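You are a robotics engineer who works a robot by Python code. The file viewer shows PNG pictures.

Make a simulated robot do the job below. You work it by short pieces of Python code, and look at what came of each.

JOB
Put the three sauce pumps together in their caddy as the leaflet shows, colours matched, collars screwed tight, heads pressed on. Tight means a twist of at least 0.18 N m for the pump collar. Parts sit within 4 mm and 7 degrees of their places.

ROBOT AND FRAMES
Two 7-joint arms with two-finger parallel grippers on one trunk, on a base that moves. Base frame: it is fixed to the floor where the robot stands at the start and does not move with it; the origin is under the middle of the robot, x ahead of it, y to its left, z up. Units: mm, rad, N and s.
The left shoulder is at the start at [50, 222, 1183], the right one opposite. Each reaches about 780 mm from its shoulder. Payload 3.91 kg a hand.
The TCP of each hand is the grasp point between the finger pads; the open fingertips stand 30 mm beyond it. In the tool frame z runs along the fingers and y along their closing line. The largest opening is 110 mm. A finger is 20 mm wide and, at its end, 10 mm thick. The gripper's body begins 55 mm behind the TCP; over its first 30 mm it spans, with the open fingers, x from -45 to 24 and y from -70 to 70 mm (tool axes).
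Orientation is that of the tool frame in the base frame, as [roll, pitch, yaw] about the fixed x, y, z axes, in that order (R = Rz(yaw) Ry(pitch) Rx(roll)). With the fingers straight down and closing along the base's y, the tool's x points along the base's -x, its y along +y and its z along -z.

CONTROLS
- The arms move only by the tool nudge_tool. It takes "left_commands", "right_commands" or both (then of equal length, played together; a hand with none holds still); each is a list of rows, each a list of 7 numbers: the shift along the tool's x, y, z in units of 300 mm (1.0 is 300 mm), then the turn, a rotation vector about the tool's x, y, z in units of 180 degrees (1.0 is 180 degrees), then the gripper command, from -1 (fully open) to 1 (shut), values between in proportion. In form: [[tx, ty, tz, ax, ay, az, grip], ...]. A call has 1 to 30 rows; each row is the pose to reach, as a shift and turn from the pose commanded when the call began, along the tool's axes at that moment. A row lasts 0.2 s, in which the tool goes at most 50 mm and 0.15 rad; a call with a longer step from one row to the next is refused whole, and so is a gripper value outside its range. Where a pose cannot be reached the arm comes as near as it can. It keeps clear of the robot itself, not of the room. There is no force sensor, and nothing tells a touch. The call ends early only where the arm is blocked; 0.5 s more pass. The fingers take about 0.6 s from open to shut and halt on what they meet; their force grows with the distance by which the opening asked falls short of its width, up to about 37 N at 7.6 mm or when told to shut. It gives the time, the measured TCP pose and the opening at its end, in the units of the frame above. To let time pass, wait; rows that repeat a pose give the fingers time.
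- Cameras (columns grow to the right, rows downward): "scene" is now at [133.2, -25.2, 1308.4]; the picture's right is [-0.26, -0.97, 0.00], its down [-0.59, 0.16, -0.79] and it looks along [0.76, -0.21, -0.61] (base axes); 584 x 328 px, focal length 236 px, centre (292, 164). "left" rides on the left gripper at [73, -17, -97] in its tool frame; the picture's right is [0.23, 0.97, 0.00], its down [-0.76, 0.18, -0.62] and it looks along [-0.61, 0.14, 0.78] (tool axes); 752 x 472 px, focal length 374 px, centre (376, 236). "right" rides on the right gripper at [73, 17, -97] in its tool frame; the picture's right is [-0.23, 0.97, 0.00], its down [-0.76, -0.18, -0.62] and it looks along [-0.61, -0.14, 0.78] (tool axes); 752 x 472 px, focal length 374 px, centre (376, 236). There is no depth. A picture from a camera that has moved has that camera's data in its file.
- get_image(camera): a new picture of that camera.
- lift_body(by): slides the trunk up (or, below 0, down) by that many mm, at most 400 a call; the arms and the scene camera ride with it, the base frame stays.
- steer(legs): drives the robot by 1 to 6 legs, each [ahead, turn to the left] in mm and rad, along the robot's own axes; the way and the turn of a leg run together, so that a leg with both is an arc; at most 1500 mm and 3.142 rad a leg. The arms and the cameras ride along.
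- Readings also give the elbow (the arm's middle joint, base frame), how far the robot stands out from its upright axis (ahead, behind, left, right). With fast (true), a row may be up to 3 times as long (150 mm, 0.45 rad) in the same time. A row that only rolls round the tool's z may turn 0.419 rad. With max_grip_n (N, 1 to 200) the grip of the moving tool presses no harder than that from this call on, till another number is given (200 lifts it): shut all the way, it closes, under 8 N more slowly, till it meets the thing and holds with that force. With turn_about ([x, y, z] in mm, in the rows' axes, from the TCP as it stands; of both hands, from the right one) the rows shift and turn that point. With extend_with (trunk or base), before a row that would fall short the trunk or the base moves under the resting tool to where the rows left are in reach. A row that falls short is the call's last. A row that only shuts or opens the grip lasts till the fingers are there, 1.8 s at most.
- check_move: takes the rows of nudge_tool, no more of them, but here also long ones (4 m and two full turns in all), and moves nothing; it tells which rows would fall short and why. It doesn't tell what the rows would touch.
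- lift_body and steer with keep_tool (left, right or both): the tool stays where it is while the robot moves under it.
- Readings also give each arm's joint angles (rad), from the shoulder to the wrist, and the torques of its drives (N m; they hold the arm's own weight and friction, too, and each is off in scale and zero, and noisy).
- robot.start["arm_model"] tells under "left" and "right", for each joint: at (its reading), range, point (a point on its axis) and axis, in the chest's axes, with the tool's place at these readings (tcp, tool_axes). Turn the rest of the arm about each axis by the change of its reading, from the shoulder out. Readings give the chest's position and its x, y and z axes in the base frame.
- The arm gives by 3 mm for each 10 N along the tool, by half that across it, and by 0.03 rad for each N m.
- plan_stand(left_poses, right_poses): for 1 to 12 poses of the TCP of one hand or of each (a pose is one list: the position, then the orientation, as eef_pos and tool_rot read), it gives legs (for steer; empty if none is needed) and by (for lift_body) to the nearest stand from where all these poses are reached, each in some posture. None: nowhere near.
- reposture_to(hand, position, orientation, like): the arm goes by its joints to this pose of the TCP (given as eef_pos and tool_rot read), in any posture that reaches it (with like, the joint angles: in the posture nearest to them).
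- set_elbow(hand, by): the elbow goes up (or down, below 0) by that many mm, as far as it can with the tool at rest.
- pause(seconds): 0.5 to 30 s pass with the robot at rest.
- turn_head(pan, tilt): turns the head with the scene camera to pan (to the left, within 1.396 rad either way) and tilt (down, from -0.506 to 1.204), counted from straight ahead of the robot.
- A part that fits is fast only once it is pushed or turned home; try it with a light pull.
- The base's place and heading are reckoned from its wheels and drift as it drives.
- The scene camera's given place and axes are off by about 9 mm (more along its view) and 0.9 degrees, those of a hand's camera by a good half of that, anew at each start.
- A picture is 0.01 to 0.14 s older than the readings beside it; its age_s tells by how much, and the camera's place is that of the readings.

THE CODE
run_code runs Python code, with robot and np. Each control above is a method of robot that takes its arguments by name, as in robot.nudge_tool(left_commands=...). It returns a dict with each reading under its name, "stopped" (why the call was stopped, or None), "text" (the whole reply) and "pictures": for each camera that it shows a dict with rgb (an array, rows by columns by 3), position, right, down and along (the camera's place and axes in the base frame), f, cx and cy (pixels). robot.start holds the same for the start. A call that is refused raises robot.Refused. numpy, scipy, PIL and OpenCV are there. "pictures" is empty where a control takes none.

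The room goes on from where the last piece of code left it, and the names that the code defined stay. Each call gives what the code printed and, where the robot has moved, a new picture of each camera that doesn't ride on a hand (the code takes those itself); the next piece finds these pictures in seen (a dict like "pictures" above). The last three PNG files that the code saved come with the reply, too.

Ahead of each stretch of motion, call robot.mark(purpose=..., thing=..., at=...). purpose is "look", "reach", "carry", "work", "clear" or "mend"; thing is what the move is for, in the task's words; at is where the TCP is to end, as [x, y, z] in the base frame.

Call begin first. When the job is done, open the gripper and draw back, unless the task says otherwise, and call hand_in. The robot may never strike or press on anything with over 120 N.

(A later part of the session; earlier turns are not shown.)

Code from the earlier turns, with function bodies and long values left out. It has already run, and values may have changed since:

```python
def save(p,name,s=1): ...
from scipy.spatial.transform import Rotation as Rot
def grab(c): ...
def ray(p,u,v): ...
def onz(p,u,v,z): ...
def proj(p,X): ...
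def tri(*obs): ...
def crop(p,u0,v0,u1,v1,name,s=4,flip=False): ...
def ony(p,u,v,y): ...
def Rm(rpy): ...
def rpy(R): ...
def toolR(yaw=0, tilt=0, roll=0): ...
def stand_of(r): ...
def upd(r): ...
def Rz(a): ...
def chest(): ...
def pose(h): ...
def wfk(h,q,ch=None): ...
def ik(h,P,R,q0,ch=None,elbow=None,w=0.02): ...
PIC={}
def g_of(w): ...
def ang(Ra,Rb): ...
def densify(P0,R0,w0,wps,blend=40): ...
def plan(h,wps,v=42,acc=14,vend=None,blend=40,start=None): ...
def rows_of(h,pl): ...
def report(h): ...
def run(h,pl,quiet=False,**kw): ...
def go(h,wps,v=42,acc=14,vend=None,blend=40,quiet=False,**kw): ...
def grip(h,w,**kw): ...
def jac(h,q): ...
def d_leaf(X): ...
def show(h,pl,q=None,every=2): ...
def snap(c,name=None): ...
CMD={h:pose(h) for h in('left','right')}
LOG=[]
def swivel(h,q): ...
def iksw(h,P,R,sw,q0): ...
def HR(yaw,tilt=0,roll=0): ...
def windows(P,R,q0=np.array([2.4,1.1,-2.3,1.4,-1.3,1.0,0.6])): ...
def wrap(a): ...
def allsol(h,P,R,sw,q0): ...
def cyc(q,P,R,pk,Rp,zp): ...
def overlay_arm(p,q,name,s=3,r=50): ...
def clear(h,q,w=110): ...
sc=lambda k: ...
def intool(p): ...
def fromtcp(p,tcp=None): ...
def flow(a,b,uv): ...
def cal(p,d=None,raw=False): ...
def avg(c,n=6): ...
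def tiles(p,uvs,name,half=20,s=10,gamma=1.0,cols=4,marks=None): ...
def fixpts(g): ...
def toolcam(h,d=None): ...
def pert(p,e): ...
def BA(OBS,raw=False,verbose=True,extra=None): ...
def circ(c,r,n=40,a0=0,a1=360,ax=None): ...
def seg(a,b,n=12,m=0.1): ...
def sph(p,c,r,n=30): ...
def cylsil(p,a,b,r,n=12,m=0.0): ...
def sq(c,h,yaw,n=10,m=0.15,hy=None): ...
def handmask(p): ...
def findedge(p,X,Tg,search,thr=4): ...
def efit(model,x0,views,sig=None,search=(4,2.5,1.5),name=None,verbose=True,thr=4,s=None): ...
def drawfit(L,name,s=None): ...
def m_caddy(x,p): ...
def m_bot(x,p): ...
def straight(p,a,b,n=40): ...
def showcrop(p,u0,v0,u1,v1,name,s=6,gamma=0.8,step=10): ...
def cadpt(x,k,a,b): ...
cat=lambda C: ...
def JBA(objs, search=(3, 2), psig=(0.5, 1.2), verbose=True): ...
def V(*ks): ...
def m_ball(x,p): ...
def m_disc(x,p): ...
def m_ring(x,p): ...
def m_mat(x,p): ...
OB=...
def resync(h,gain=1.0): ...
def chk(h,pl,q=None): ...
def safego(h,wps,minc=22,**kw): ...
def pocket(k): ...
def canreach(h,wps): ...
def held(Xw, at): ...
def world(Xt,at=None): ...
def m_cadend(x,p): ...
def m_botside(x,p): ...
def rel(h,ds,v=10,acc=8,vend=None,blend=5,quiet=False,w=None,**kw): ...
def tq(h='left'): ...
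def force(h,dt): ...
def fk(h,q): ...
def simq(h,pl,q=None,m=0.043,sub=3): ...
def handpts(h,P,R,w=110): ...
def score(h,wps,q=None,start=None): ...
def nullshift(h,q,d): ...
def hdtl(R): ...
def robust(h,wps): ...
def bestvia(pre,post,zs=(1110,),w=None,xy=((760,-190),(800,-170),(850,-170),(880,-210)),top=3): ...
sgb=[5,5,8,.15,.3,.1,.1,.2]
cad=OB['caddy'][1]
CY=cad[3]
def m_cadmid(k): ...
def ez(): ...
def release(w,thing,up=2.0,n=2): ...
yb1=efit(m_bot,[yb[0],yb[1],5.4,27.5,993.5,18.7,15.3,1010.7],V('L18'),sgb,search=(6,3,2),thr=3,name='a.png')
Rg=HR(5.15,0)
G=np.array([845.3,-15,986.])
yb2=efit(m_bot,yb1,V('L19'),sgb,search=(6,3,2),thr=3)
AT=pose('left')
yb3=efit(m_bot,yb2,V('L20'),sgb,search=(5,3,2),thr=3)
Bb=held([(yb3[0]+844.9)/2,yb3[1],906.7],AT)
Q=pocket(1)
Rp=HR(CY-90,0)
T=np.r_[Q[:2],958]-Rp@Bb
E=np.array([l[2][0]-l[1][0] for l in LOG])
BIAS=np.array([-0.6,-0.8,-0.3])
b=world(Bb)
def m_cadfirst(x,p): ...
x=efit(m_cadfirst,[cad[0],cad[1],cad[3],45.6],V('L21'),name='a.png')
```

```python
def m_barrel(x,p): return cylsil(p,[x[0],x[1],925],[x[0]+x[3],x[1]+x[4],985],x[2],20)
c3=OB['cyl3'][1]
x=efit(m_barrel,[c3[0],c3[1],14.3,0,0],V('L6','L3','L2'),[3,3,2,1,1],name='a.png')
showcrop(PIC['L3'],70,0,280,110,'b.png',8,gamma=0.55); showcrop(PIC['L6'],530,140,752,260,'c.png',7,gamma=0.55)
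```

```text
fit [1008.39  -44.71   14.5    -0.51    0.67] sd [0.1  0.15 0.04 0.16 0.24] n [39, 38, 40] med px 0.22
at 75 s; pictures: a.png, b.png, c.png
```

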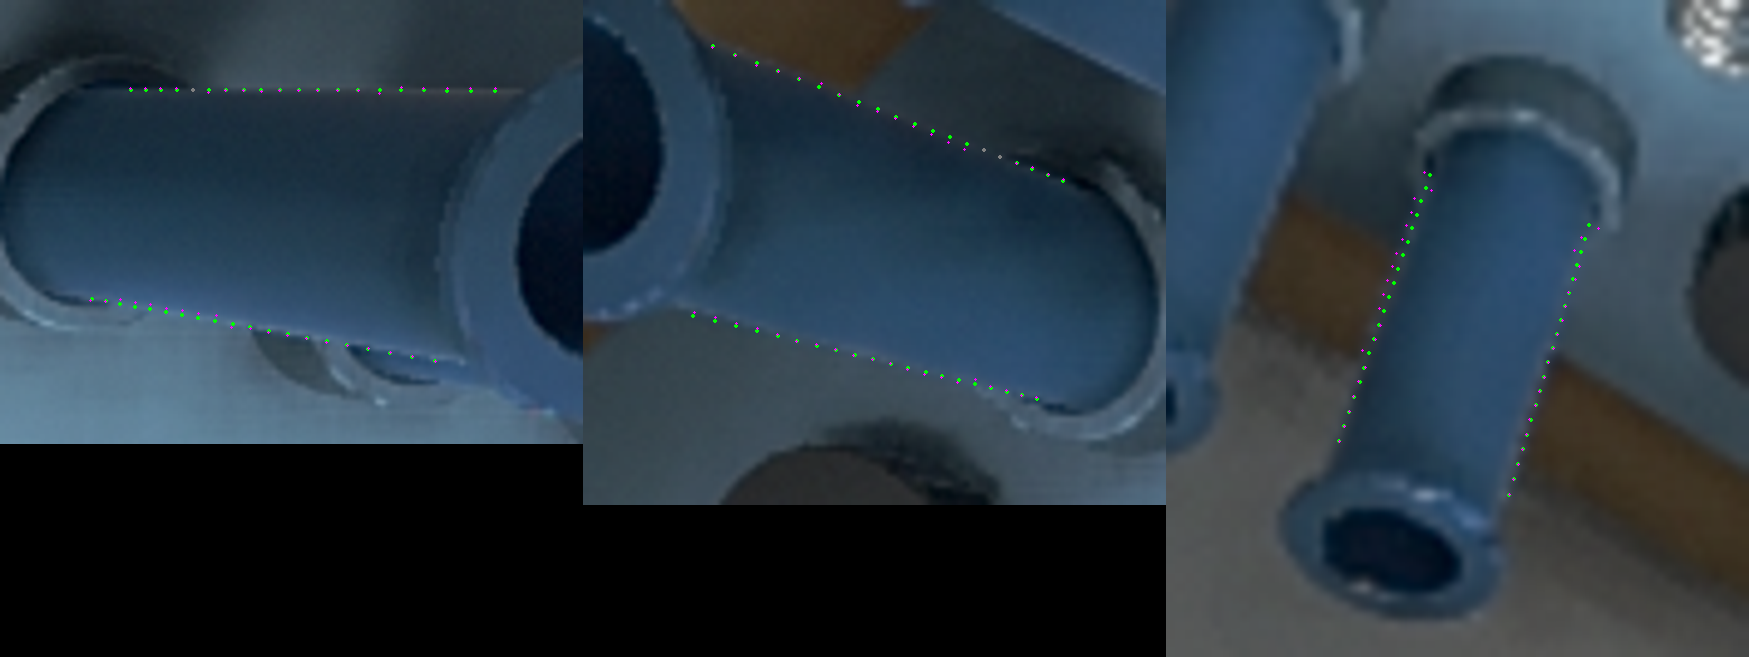

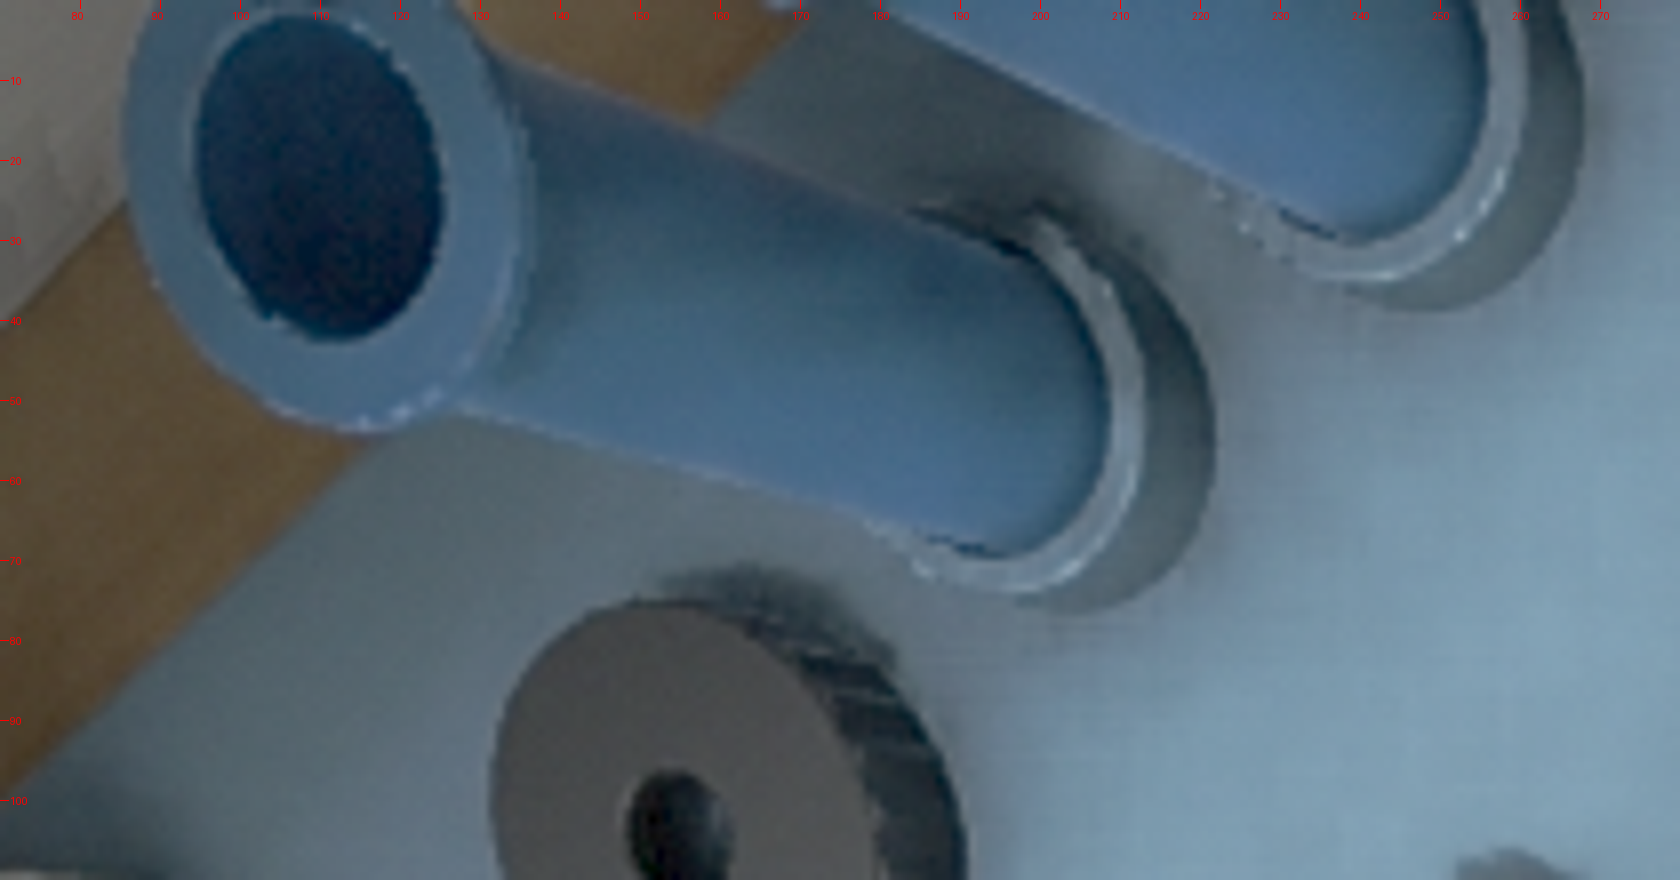

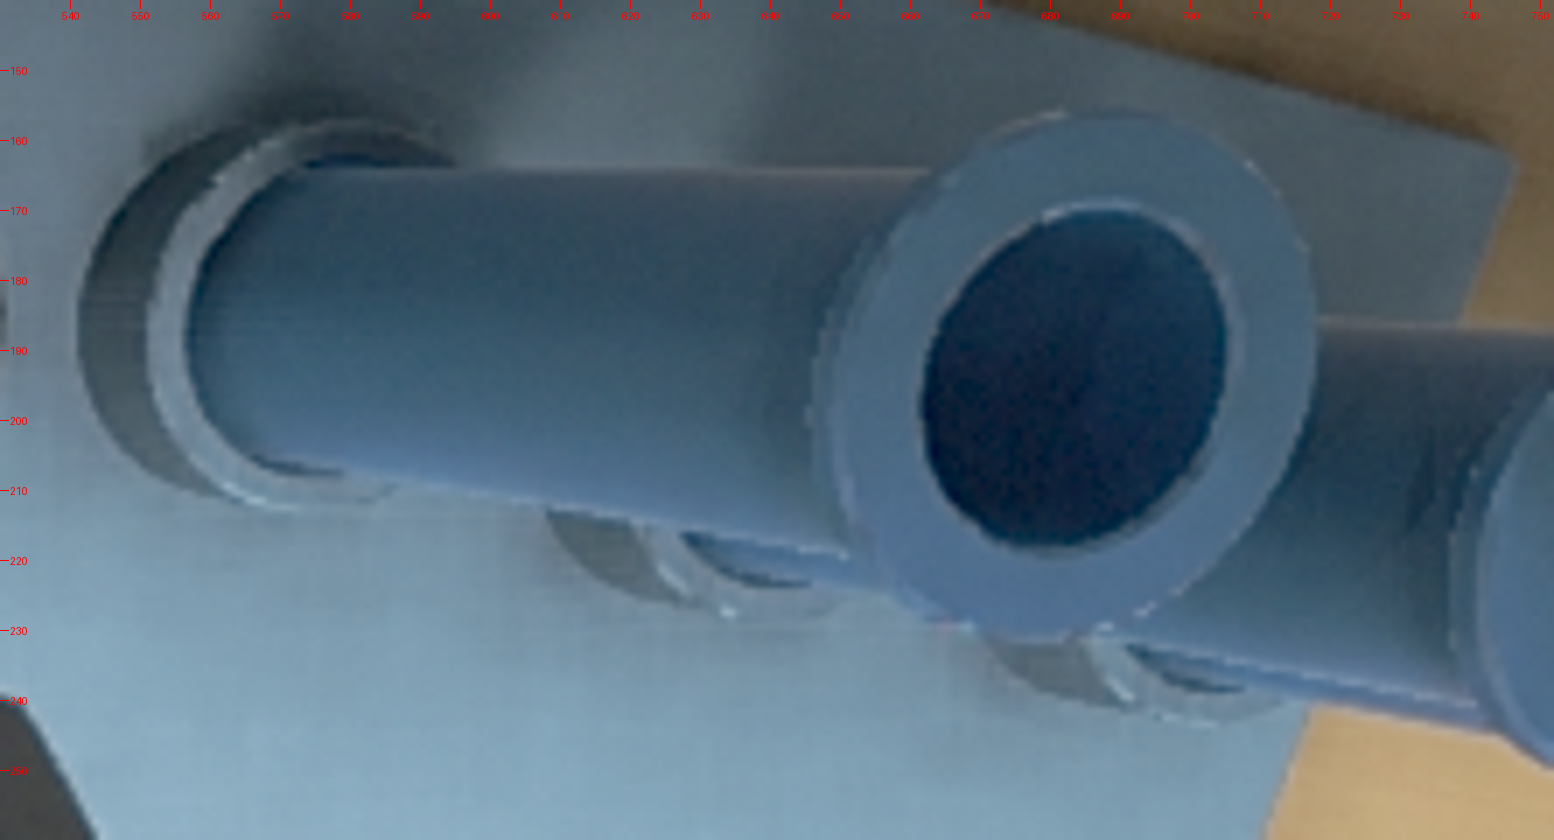

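```python
Ct=np.array([-2,0,21.]); P,R=CMD['left']
NZ=1013.6
for n,k in (('cyl1',-1),('cyl2',0),('cyl3',1)):
  c=OB[n][1][:3]-[0,0,1]
  for tl in (22,28,34,40):
    for hd in (-15,):
        Rg=HR(hd,tl); G=c-Rg@Ct
        a=score('left',[(P+[3,0,80],R,50),([800,-190,1110],HR(-30,tl),50,70),(G+[-25,0,70],Rg),(G,Rg)])
        s=''
        for hp in (-50,-25,0,20):
            Rp=HR(hp,tl); T=np.r_[pocket(k)[:2],NZ+8]-Rp@Ct
            b=score('left',[(G+[0,0,45],Rg),([830,-220,1150],HR(-25,tl),None,70),(T+[0,0,125],Rp),(T,Rp)],a[-1],(G,Rg,37)); s+=' | %d: %d %d %.1f q4 %.2f q6 %.2f'%(hp,*b[:3],b[-1][3],b[-1][5])
        print(n,tl,a[:4],a[-1].round(2),s)
```

```text
cyl1 22 (61, 66, np.float64(33.0), np.float64(2.12)) [-1.11  2.36 -0.02  0.75 -0.45  0.71  0.24]  | -50: 98 137 48.0 q4 1.80 q6 0.88 | -25: 98 133 47.8 q4 1.77 q6 1.13 | 0: 98 130 47.7 q4 1.75 q6 1.26 | 20: 98 129 47.4 q4 1.70 q6 1.35
cyl1 28 (61, 64, np.float64(0.1), np.float64(2.09)) [-1.11  2.23  0.2   0.89 -0.86  0.64  0.46]  | -50: 94 128 0.0 q4 1.89 q6 0.84 | -25: 94 124 11.6 q4 1.84 q6 1.16 | 0: 94 122 38.6 q4 1.80 q6 1.31 | 20: 94 122 57.4 q4 1.75 q6 1.41
cyl1 34 (57, 61, np.float64(0.0), np.float64(2.07)) [-1.07  2.12  0.34  1.04 -1.33  0.59  0.76]  | -50: 87 119 0.0 q4 1.96 q6 0.84 | -25: 87 116 15.5 q4 1.91 q6 1.19 | 0: 87 115 46.7 q4 1.86 q6 1.36 | 20: 87 116 68.4 q4 1.79 q6 1.46
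cyl1 40 (51, 59, np.float64(0.0), np.float64(2.02)) [-1.01  2.1   0.26  1.16 -1.62  0.49  1.06]  | -50: 92 112 0.0 q4 2.03 q6 0.88 | -25: 92 110 21.0 q4 1.97 q6 1.24 | 0: 92 109 55.7 q4 1.91 q6 1.42 | 20: 92 111 79.8 q4 1.83 q6 1.52
cyl2 22 (61, 66, np.float64(0.0), np.float64(2.03)) [-1.1   2.06  0.38  0.85 -0.99  0.83  0.35]  | -50: 80 104 0.0 q4 2.15 q6 0.68 | -25: 80 102 0.0 q4 2.10 q6 0.96 | 0: 80 105 0.0 q4 1.98 q6 1.22 | 20: 80 107 0.0 q4 1.87 q6 1.39
cyl2 28 (61, 64, np.float64(0.0), np.float64(1.99)) [-0.98  2.01  0.3   1.02 -1.19  0.69  0.52]  | -50: 85 96 0.0 q4 2.22 q6 0.70 | -25: 85 96 0.0 q4 2.16 q6 1.04 | 0: 85 101 0.0 q4 2.01 q6 1.35 | 20: 85 103 10.0 q4 1.91 q6 1.48
cyl2 34 (57, 61, np.float64(0.0), np.float64(1.95)) [-0.88  1.98  0.21  1.15 -1.43  0.58  0.74]  | -50: 88 87 0.0 q4 2.29 q6 0.82 | -25: 88 89 0.0 q4 2.21 q6 1.15 | 0: 88 94 4.4 q4 2.05 q6 1.47 | 20: 88 98 22.8 q4 1.95 q6 1.54
cyl2 40 (51, 59, np.float64(0.0), np.float64(1.91)) [-0.8   1.94  0.14  1.26 -1.73  0.5   1.02]  | -50: 81 80 0.0 q4 2.35 q6 0.95 | -25: 89 83 0.0 q4 2.25 q6 1.28 | 0: 89 88 15.8 q4 2.10 q6 1.53 | 20: 89 94 36.0 q4 1.99 q6 1.61
cyl3 22 (61, 66, np.float64(0.0), np.float64(1.9)) [-0.9   1.93  0.25  0.96 -1.09  0.82  0.31]  | -50: 63 29 0.0 q4 2.44 q6 0.77 | -25: 81 49 0.0 q4 2.41 q6 0.82 | 0: 81 64 0.0 q4 2.32 q6 1.03 | 20: 81 75 0.0 q4 2.22 q6 1.16
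cyl3 28 (61, 64, np.float64(0.0), np.float64(1.84)) [-0.73  1.86  0.16  1.11 -1.32  0.72  0.48]  | -50: 61 28 10.8 q4 2.47 q6 0.84 | -25: 80 47 1.3 q4 2.47 q6 0.93 | 0: 80 65 0.0 q4 2.35 q6 1.17 | 20: 80 74 0.0 q4 2.22 q6 1.31
cyl3 34 (57, 61, np.float64(0.0), np.float64(1.76)) [-0.57  1.78  0.07  1.23 -1.6   0.66  0.67]  | -50: 60 31 25.7 q4 2.47 q6 0.90 | -25: 67 47 12.6 q4 2.47 q6 1.07 | 0: 67 61 0.0 q4 2.37 q6 1.34 | 20: 67 72 0.0 q4 2.22 q6 1.49
cyl3 40 (30, 59, np.float64(0.0), np.float64(1.61)) [-0.21  1.61 -0.11  1.32 -1.96  0.71  0.81]  | -50: 45 35 40.3 q4 2.47 q6 0.94 | -25: 45 45 23.3 q4 2.47 q6 1.23 | 0: 45 58 0.0 q4 2.38 q6 1.52 | 20: 45 67 1.0 q4 2.21 q6 1.67
at 75 s; pictures: none, as the robot has not moved
```

```python
release(72,'mustard bottle'); snap('left','L23'); snap('right','R23')
nk=efit(m_bot,[603.6,-202.9,CY,27.5,996.3,18.5,15.6,1013.6],V('L23'),sgb,search=(5,3,2))
P,R=CMD['left']; c=OB['cyl1'][1][:3]-[0,0,1]; Rg=HR(-28,30); G=c-Rg@Ct-BIAS
robot.mark(purpose='reach',thing='pump cylinder for the mayo bottle',at=G.tolist())
wps=[(P+[3,0,85],R,70),([800,-195,1105],HR(-40,25),50,70),(G+[-35,0,75],Rg,45),(G+[-8,4,30],Rg,45)]
rr=robust('left',wps+[(G,Rg)]); print(rr); assert rr[0]>30 and canreach('left',wps+[(G,Rg)])
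safego('left',wps)
save(snap('left','L24'),'left.png',2);save(snap('right','R24'),'right.png',2);snap('scene','S24')
c1=efit(m_ring,OB['cyl1'][1],V('L24'),[5,5,0.3,.3,.3],search=(8,4,2),thr=2.5,name='a.png')
```

```text
fit [ 603.33 -203.14    9.87   27.34  996.44   18.24   15.85 1013.36] sd [0.05 0.15 0.25 0.07 0.21 0.05 0.04 0.14] n [84] med px 0.16
(56, 69, 0.0, 18, 0.18, array([-1.109,  2.098,  0.375,  0.921, -0.96 ,  0.625,  0.192]))
every row is in reach
rows 18 clear arm/hand [62 69] ik err 0.0 q end [-0.96  2.04  0.38  1.01 -1.13  0.7   0.28] elbow [ 690.   60. 1306.]
left t 79.2 at [ 995.8 -144.7 1051.3] err [-1.5 -1.   0.5] rot [-2.5  2.  -6.1] w 44.9 elbow [693.4, 61.5, 1301.7] q [-0.953, 2.044, 0.363, 1.023, -1.115, 0.695, 0.274] stopped None
   clear now (88, 257) chest z 1240.1
fit [1011.56 -153.81 1002.34   18.19   12.16] sd [0.06 0.06 0.3  0.05 0.07] n [47] med px 0.36
at 79 s; pictures: scene, left.png, right.png, a.png
```

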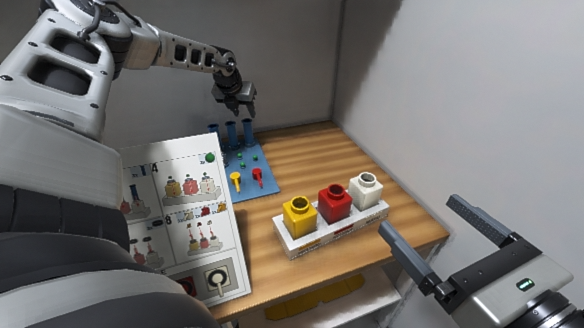

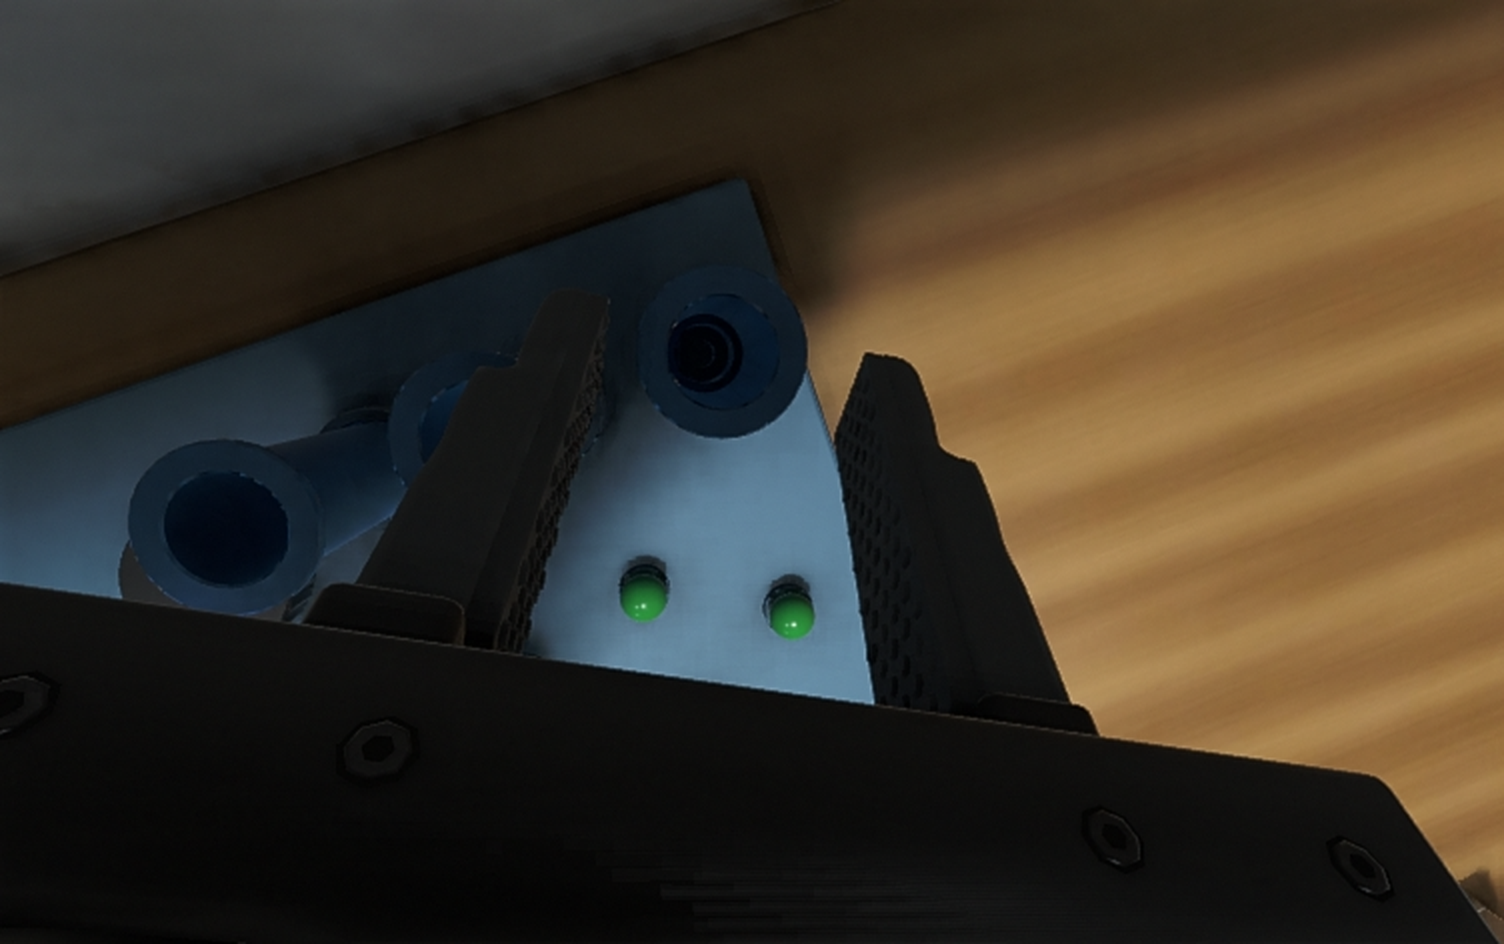

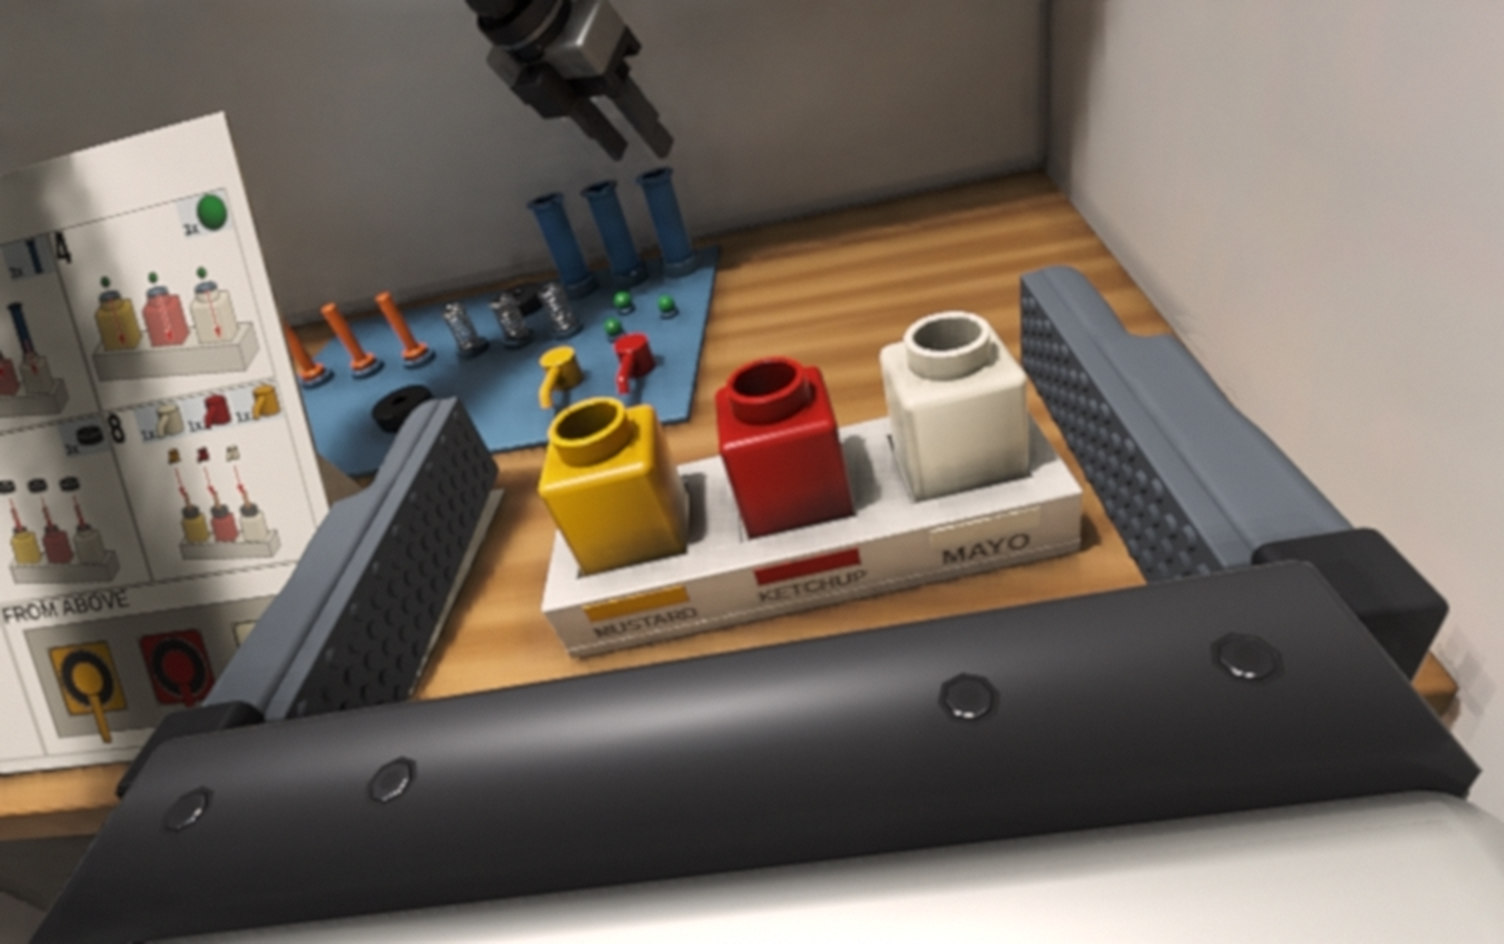

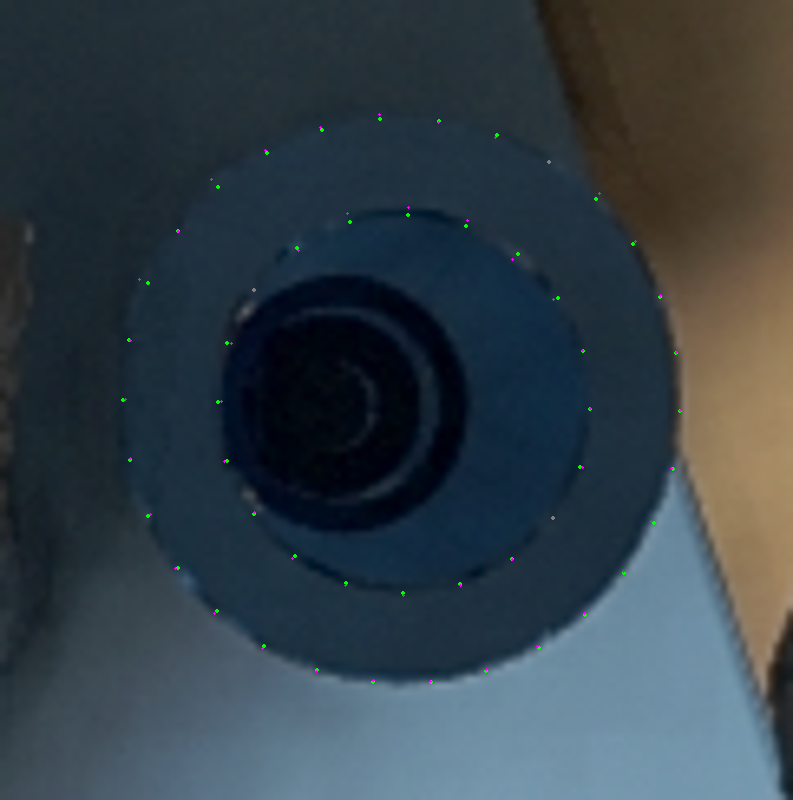

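```python
def m_ledge(x,p): return [circ(x[:3],x[3],40)]
lg=efit(m_ledge,[c1[0],c1[1],940,11.6],V('L24'),[2,2,30,0.1],search=(5,3,2),thr=1.5,name='a.png')
c=np.array([1011.7,-153.5,1001.3]); G=c-Rg@Ct-BIAS
safego('left',[(G+[-1,0.5,12],Rg,45),(G,Rg,45)],v=14,acc=10,blend=6)
def snapavg(c,name,n=4):
    p=avg(c,n); PIC[name]=p; return p
save(snapavg('left','L25'),'left.png',2)
c1b=efit(m_ring,c1,V('L25'),[5,5,0.2,.3,.3],search=(6,4,2),thr=2.5,name='b.png'); print(held([c1b[0],c1b[1],1001.3],pose('left')))
lg2=efit(m_ledge,[c1b[0],c1b[1],lg[2],11.6],V('L25'),[2,2,3,0.1],search=(5,3,2),thr=1.5)
```

```text
fit [1011.74 -153.71  935.5    11.6 ] sd [0.07 0.14 2.14 0.1 ] n [40] med px 0.13
rows 4 clear arm/hand [ 77 262] ik err 0.0 q end [-1.11  2.1   0.38  0.93 -0.97  0.63  0.2 ] elbow [ 694.   39. 1293.]
left t 80.4 at [1004.  -148.9 1019.8] err [-0.6 -0.3 -1. ] rot [-2.5  2.  -4.1] w 44.9 elbow [696.6, 43.8, 1289.6] q [-1.117, 2.073, 0.431, 0.935, -1.026, 0.639, 0.216] stopped None
   clear now (75, 275) chest z 1240.1
fit [1012.75 -153.41 1002.32   18.23   11.67] sd [0.04 0.03 0.2  0.04 0.05] n [48] med px 0.11
[-0.712 -0.221 20.944]
fit [1012.61 -153.44  934.98   11.59] sd [0.11 0.09 1.56 0.09] n [40] med px 0.09
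at 80 s; pictures: scene, a.png, left.png, b.png
```

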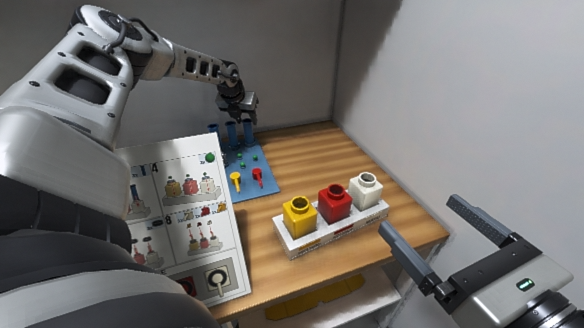

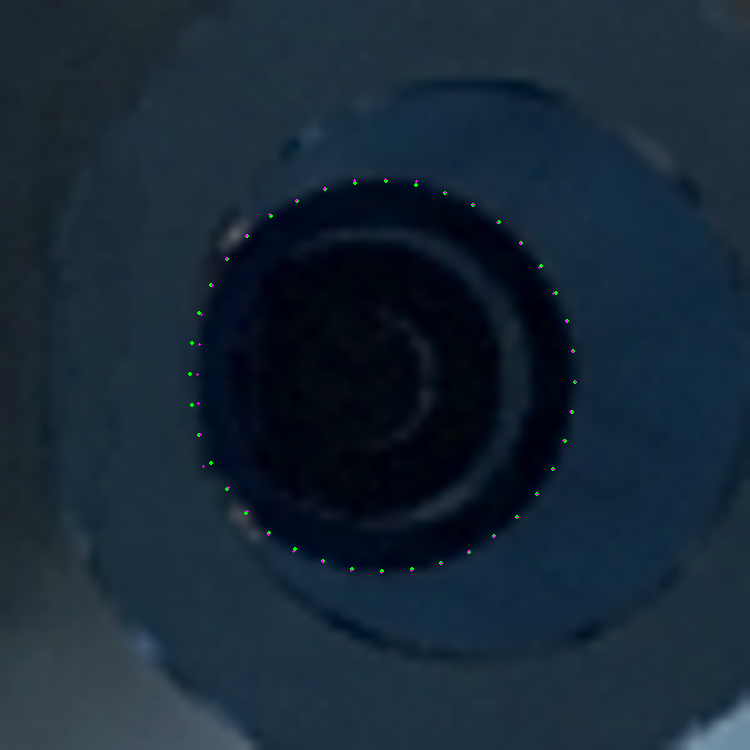

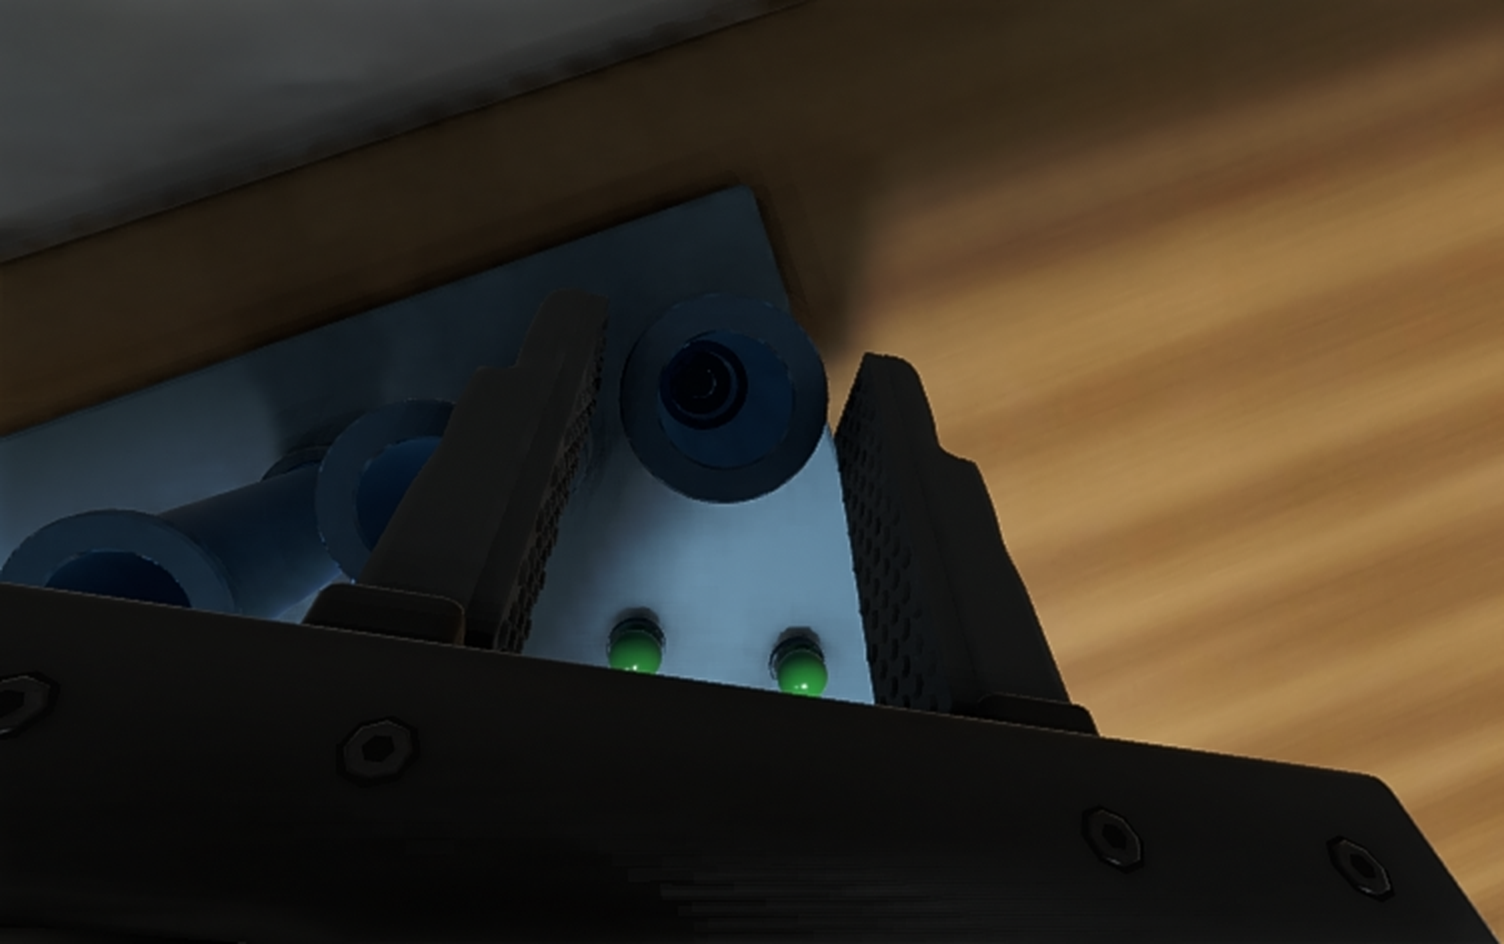

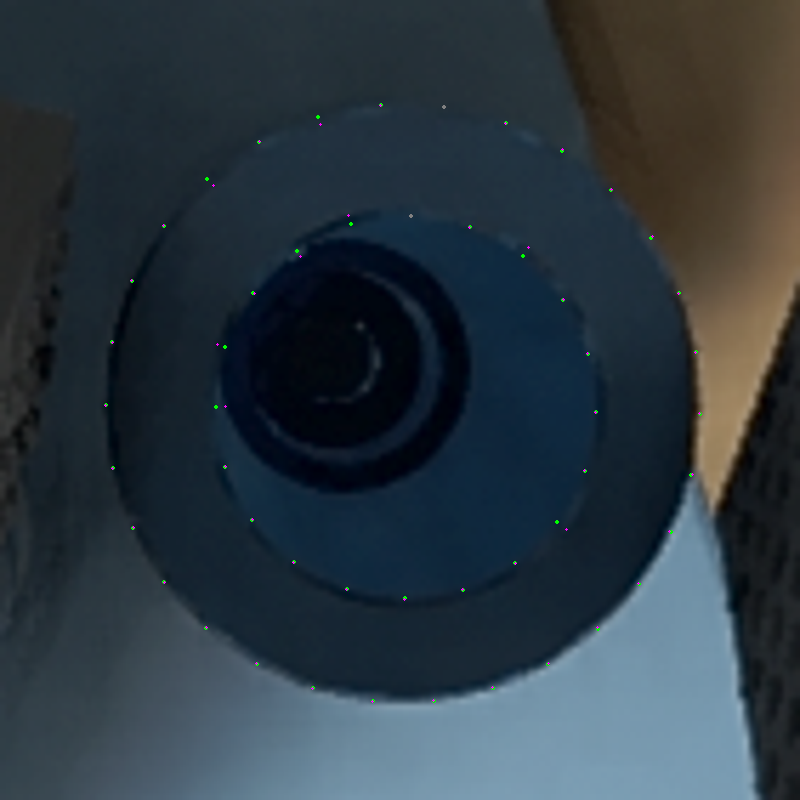

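```python
def axv(a,b): v=np.array([a/1000,b/1000,1.]); return v/np.linalg.norm(v)
def m_cyl(x,p):
    ax=axv(x[3],x[4]); return [circ(x[:3],18.25,40,ax=ax),circ(x[:3],11.7,24,ax=ax),circ(x[:3]-67*ax,11.6,40,ax=ax)]
def fitcyl(p,top,ax,name=None,search=(5,3,2)):
    x=efit(m_cyl,[*top,ax[0]/ax[2]*1000,ax[1]/ax[2]*1000],[p],[3,3,0.3,60,60],search=search,thr=1.5,name=name); return x[:3],axv(x[3],x[4])
grip('left',0,max_grip_n=30); snapavg('left','L26'); AT=pose('left')
top,ax=fitcyl(V('L26')[0],c1b[:3],[0,0,1]); Ht=held(top,AT); Ha=AT[1].T@ax; print(Ht,Ha)
NK={}
for k in (1,0,-1):
    q=pocket(k); NK[k]=efit(m_bot,[q[0],q[1],CY,27.6,996.5,18.7,15.4,1013.6],V('R24','S24'),[2,2,1,.1,.3,.1,.1,.3],search=(3,2,1.5))
```

```text
left t 81.2 at [1004.  -149.  1019.7] err [-0.6 -0.4 -1.1] rot [-2.5  2.   4.9] w 36.1 elbow [696.4, 42.9, 1290.7] q [-1.115, 2.077, 0.424, 0.937, -1.03, 0.637, 0.232] stopped None
fit [1012.69 -153.7  1002.13    0.96   -2.5 ] sd [0.04 0.04 0.16 0.94 0.95] n [91] med px 0.1
[-0.215  0.059 20.154] [ 0.501  0.005 -0.865]
fit [ 604.21 -203.54   10.28   27.5   996.39   18.92   15.14 1012.27] sd [0.18 0.1  0.48 0.07 0.17 0.07 0.07 0.13] n [108, 112] med px 0.3
fit [ 617.27 -289.51    9.7    27.47  996.68   18.67   15.13 1012.44] sd [0.23 0.08 0.5  0.08 0.23 0.08 0.07 0.15] n [92, 111] med px 0.4
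fit [ 632.   -373.65    9.11   27.58  996.25   18.86   15.14 1012.81] sd [0.25 0.08 0.57 0.08 0.22 0.07 0.07 0.16] n [99, 112] med px 0.32
at 81 s; pictures: scene
```

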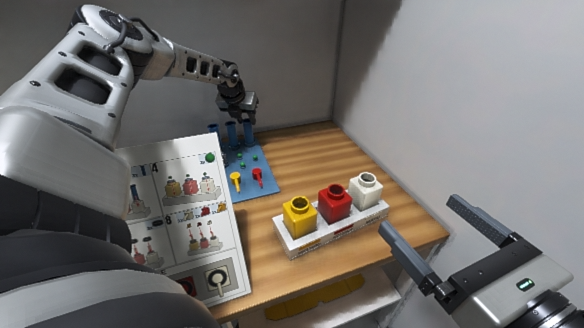

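```python
CL=95.5; NZ=1013.0
NECK={1:np.array([603.5,-203.2,NZ]),0:np.array([617.4,-289.2,NZ]),-1:np.array([632.0,-373.5,NZ])}
def upright(Rn,Ha):
    a=Rn@Ha; v=np.cross(a,[0,0,1.]); return Rot.from_rotvec(v).as_matrix()@Rn
Rp=upright(HR(-55,30),Ha); tipT=Ht-CL*Ha
T=NECK[-1]+[0,0,7]-Rp@tipT-BIAS; P,R=CMD['left']
robot.mark(purpose='carry',thing='pump cylinder for the mayo bottle',at=(T-[0,0,92]).tolist())
wps=[(P+[0,0,50],R,None,18),([850,-250,1150],HR(-42,30),None,70),(T+[8,6,25],Rp,None,20),(T,Rp)]
rr=robust('left',wps+[(T-[0,0,95],Rp)]); print(rr); assert rr[0]>30 and canreach('left',wps+[(T-[0,0,95],Rp)])
safego('left',wps,v=38,acc=11)
save(snapavg('left','L27'),'left.png',2);save(snapavg('right','R27'),'right.png',2);snapavg('scene','S27')
AT=pose('left'); top,ax=fitcyl(V('L27')[0],world(Ht),AT[1]@Ha,name='a.png'); print('tip',top-CL*ax)
```

```text
(77, 155, 0.0, 18, 0.16, array([-0.957,  2.523,  0.623,  1.923, -1.888,  0.748,  1.485]))
every row is in reach
rows 18 clear arm/hand [ 78 154] ik err 0.0 q end [-0.71  2.52  0.63  1.91 -1.53  0.83  1.22] elbow [ 629.  -30. 1419.]
left t 85.2 at [ 624.7 -364.5 1132.7] err [-2.3 -0.  -0.6] rot [ 2.7 -0.3  3.1] w 36.1 elbow [645.4, -28.9, 1394.8] q [-0.794, 2.45, 0.763, 1.913, -1.606, 0.937, 1.229] stopped None
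   clear now (152, 191) chest z 1240.4
fit [ 630.28 -372.63 1114.96    0.15   -2.93] sd [0.04 0.03 0.15 1.05 0.93] n [91] med px 0.09
tip [ 630.265 -372.354 1019.458]
at 85 s; pictures: scene, left.png, right.png, a.png
```

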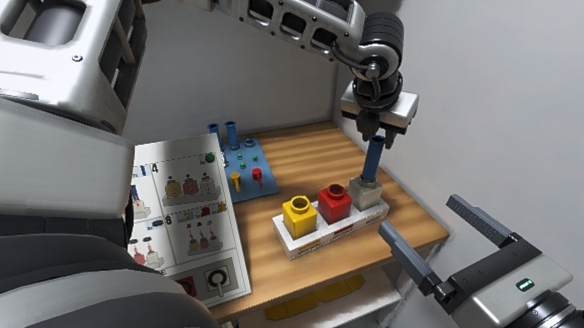

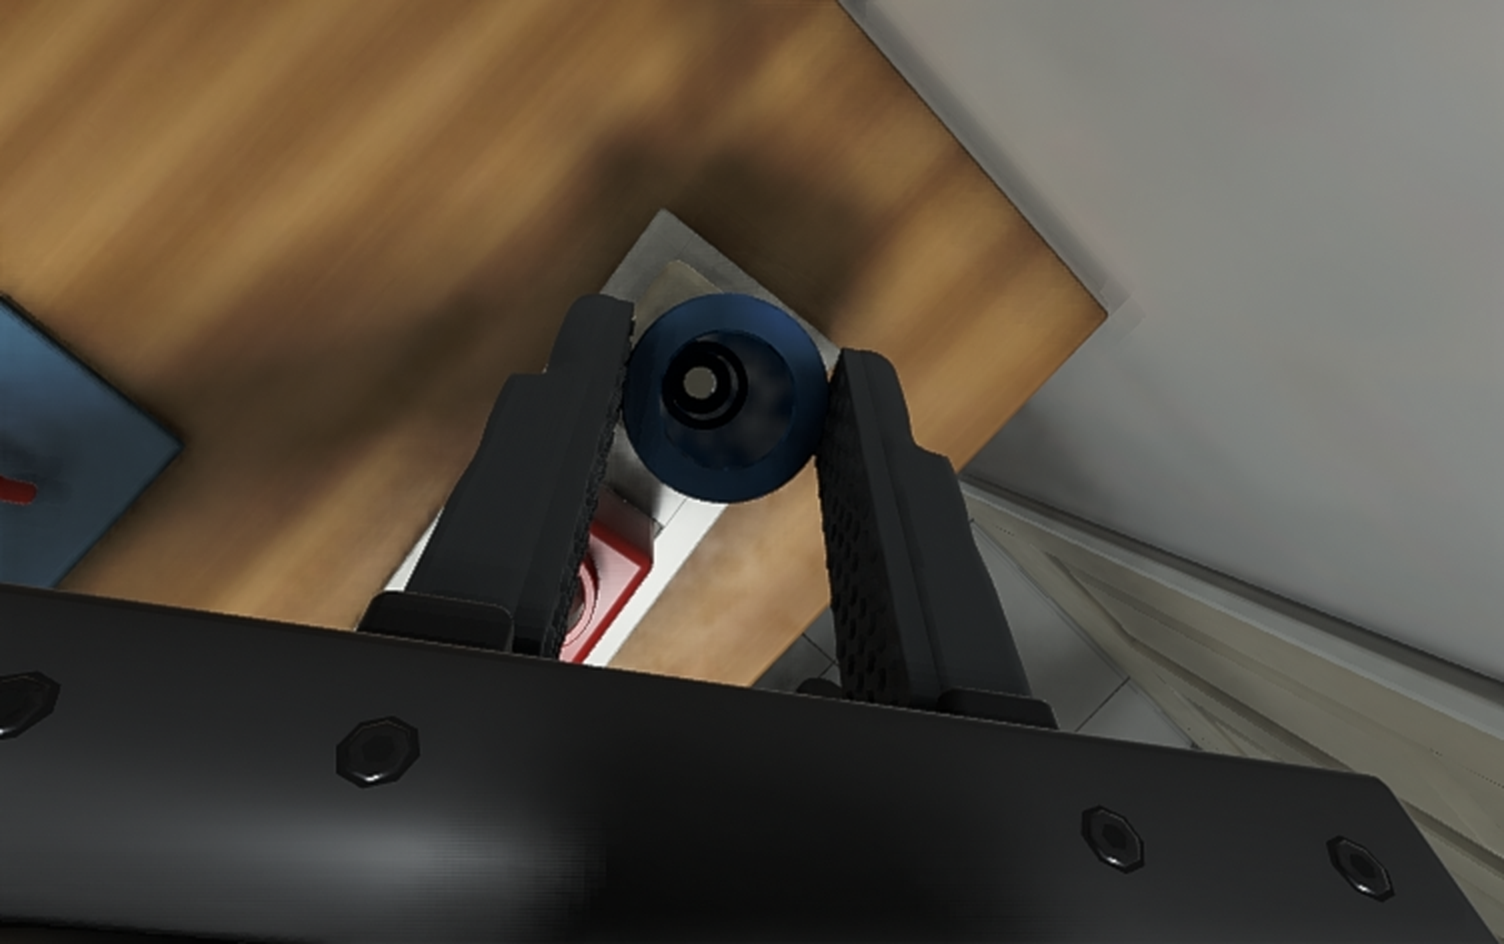

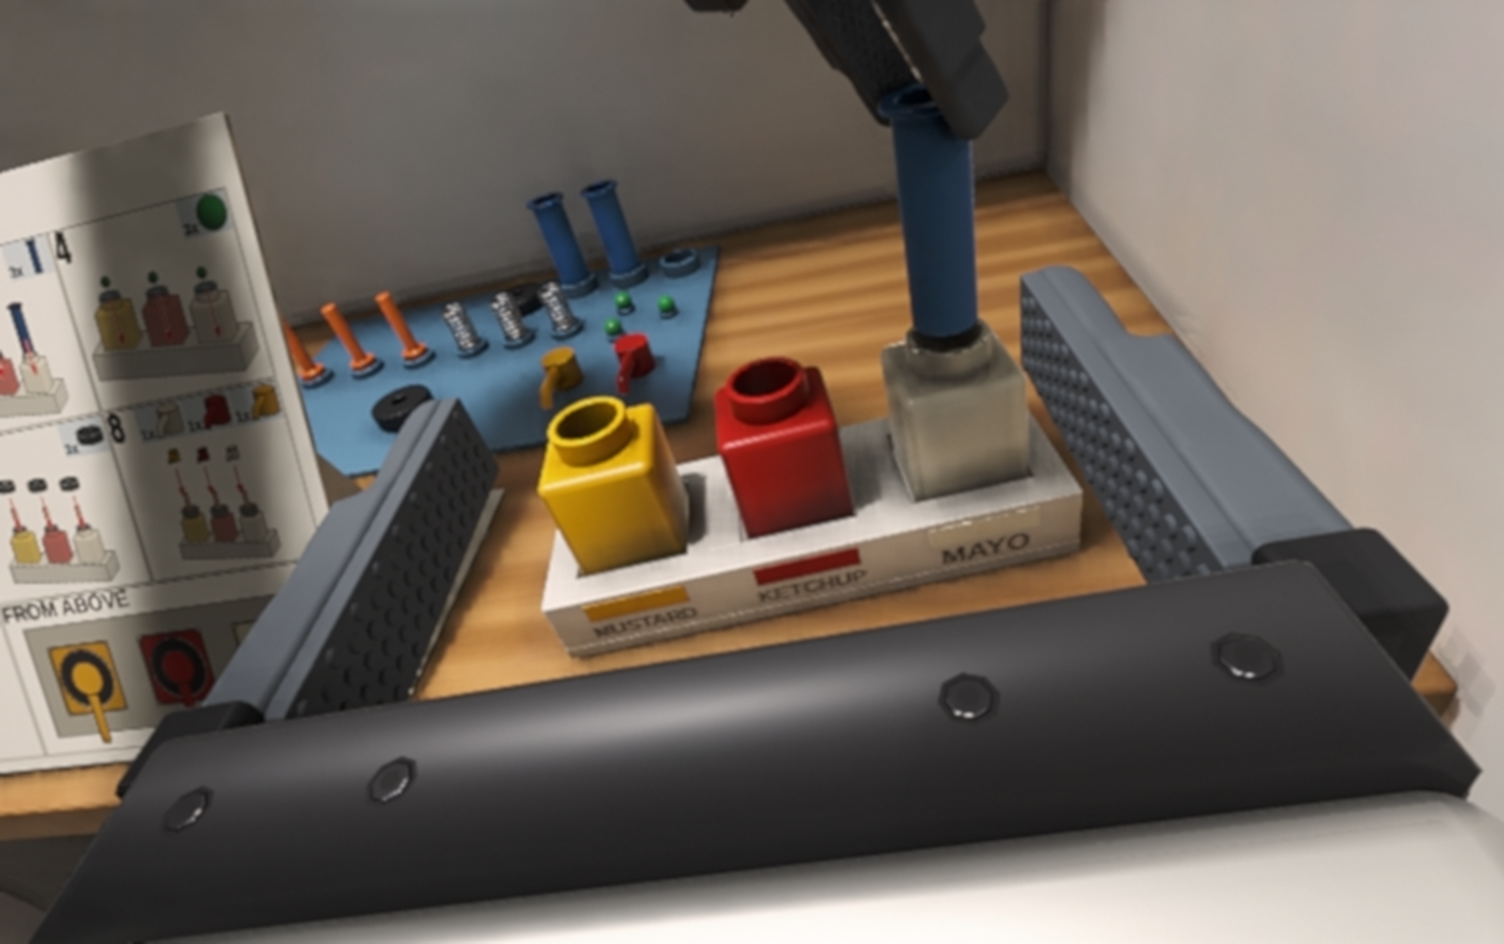

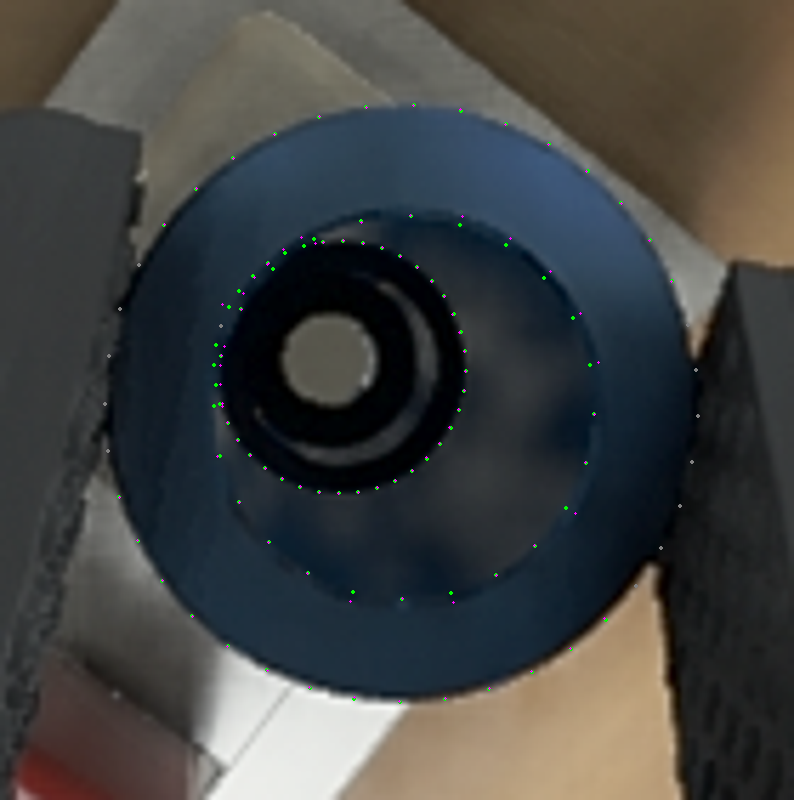

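```python
def m_sil(r,z0,z1,ax=np.array([0,0,1.]),n=20):
    def m(x,p): b=np.array([x[0],x[1],z0]); return cylsil(p,b,b+ax*(z1-z0),x[2] if len(x)>2 else r,n)
    return m
def bearing(p,X):  # lateral unit vector as seen from this camera
    d=(X-p['position'])[:2]; d/=np.linalg.norm(d); return np.array([-d[1],d[0]])
def lateral(key,X,r,z0,z1,name=None,search=(3,2,1.5),thr=4):
    p=V(key)[0]; n=bearing(p,X)
    def m(x,p): c=X[:2]+n*x[0]; return cylsil(p,[*c,z0],[*c,z1],x[1],20)
    x=efit(m,[0,r],[p],[5,0.7],search=search,name=name,verbose=False,thr=thr); return n,x[0],x[1]
def camoff(key):  # shift of the whole scene in this picture, from the caddy and the reference
    return efit(m_caddy,cad,V(key),[1.5,1.5,.01,.3,.01,.01,.01,.01],search=(2,1.5),verbose=False)[:2]-cad[:2]
for key,ref in (('R27','R24'),('S27','S24')):
    a=lateral(key,NECK[-1],14.5,1024,1060,name='a.png' if key[0]=='R' else None)
    p=V(ref)[0]; n=a[0]
    b=efit(lambda x,p:[circ([*(NECK[-1][:2]+n*x[0]),x[1]],x[2]),circ([*(NECK[-1][:2]+n*x[0]),x[1]],x[3])],[0,NZ,18.8,15.2],[p],[3,2,.3,.3],search=(2,1.5),verbose=False)
    print(key,'dir',n.round(2),'cyl',round(a[1],2),'r',round(a[2],2),'neck',b.round(2),'camshift',((camoff(key)-camoff(ref))@n).round(2),'left cam says',((top-CL*ax-NECK[-1])[:2]@n).round(2))
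showcrop(PIC['R27'],440,140,510,200,'b.png',12)
```

```text
R27 dir [0.07 1.  ] cyl -0.03 r 14.07 neck [  -0.34 1012.43   19.27   14.81] camshift -0.03 left cam says 1.03
S27 dir [0.63 0.77] cyl 0.11 r 13.88 neck [   0.9  1012.85   19.31   14.53] camshift -0.0 left cam says -0.21
at 85 s; pictures: a.png, b.png
```

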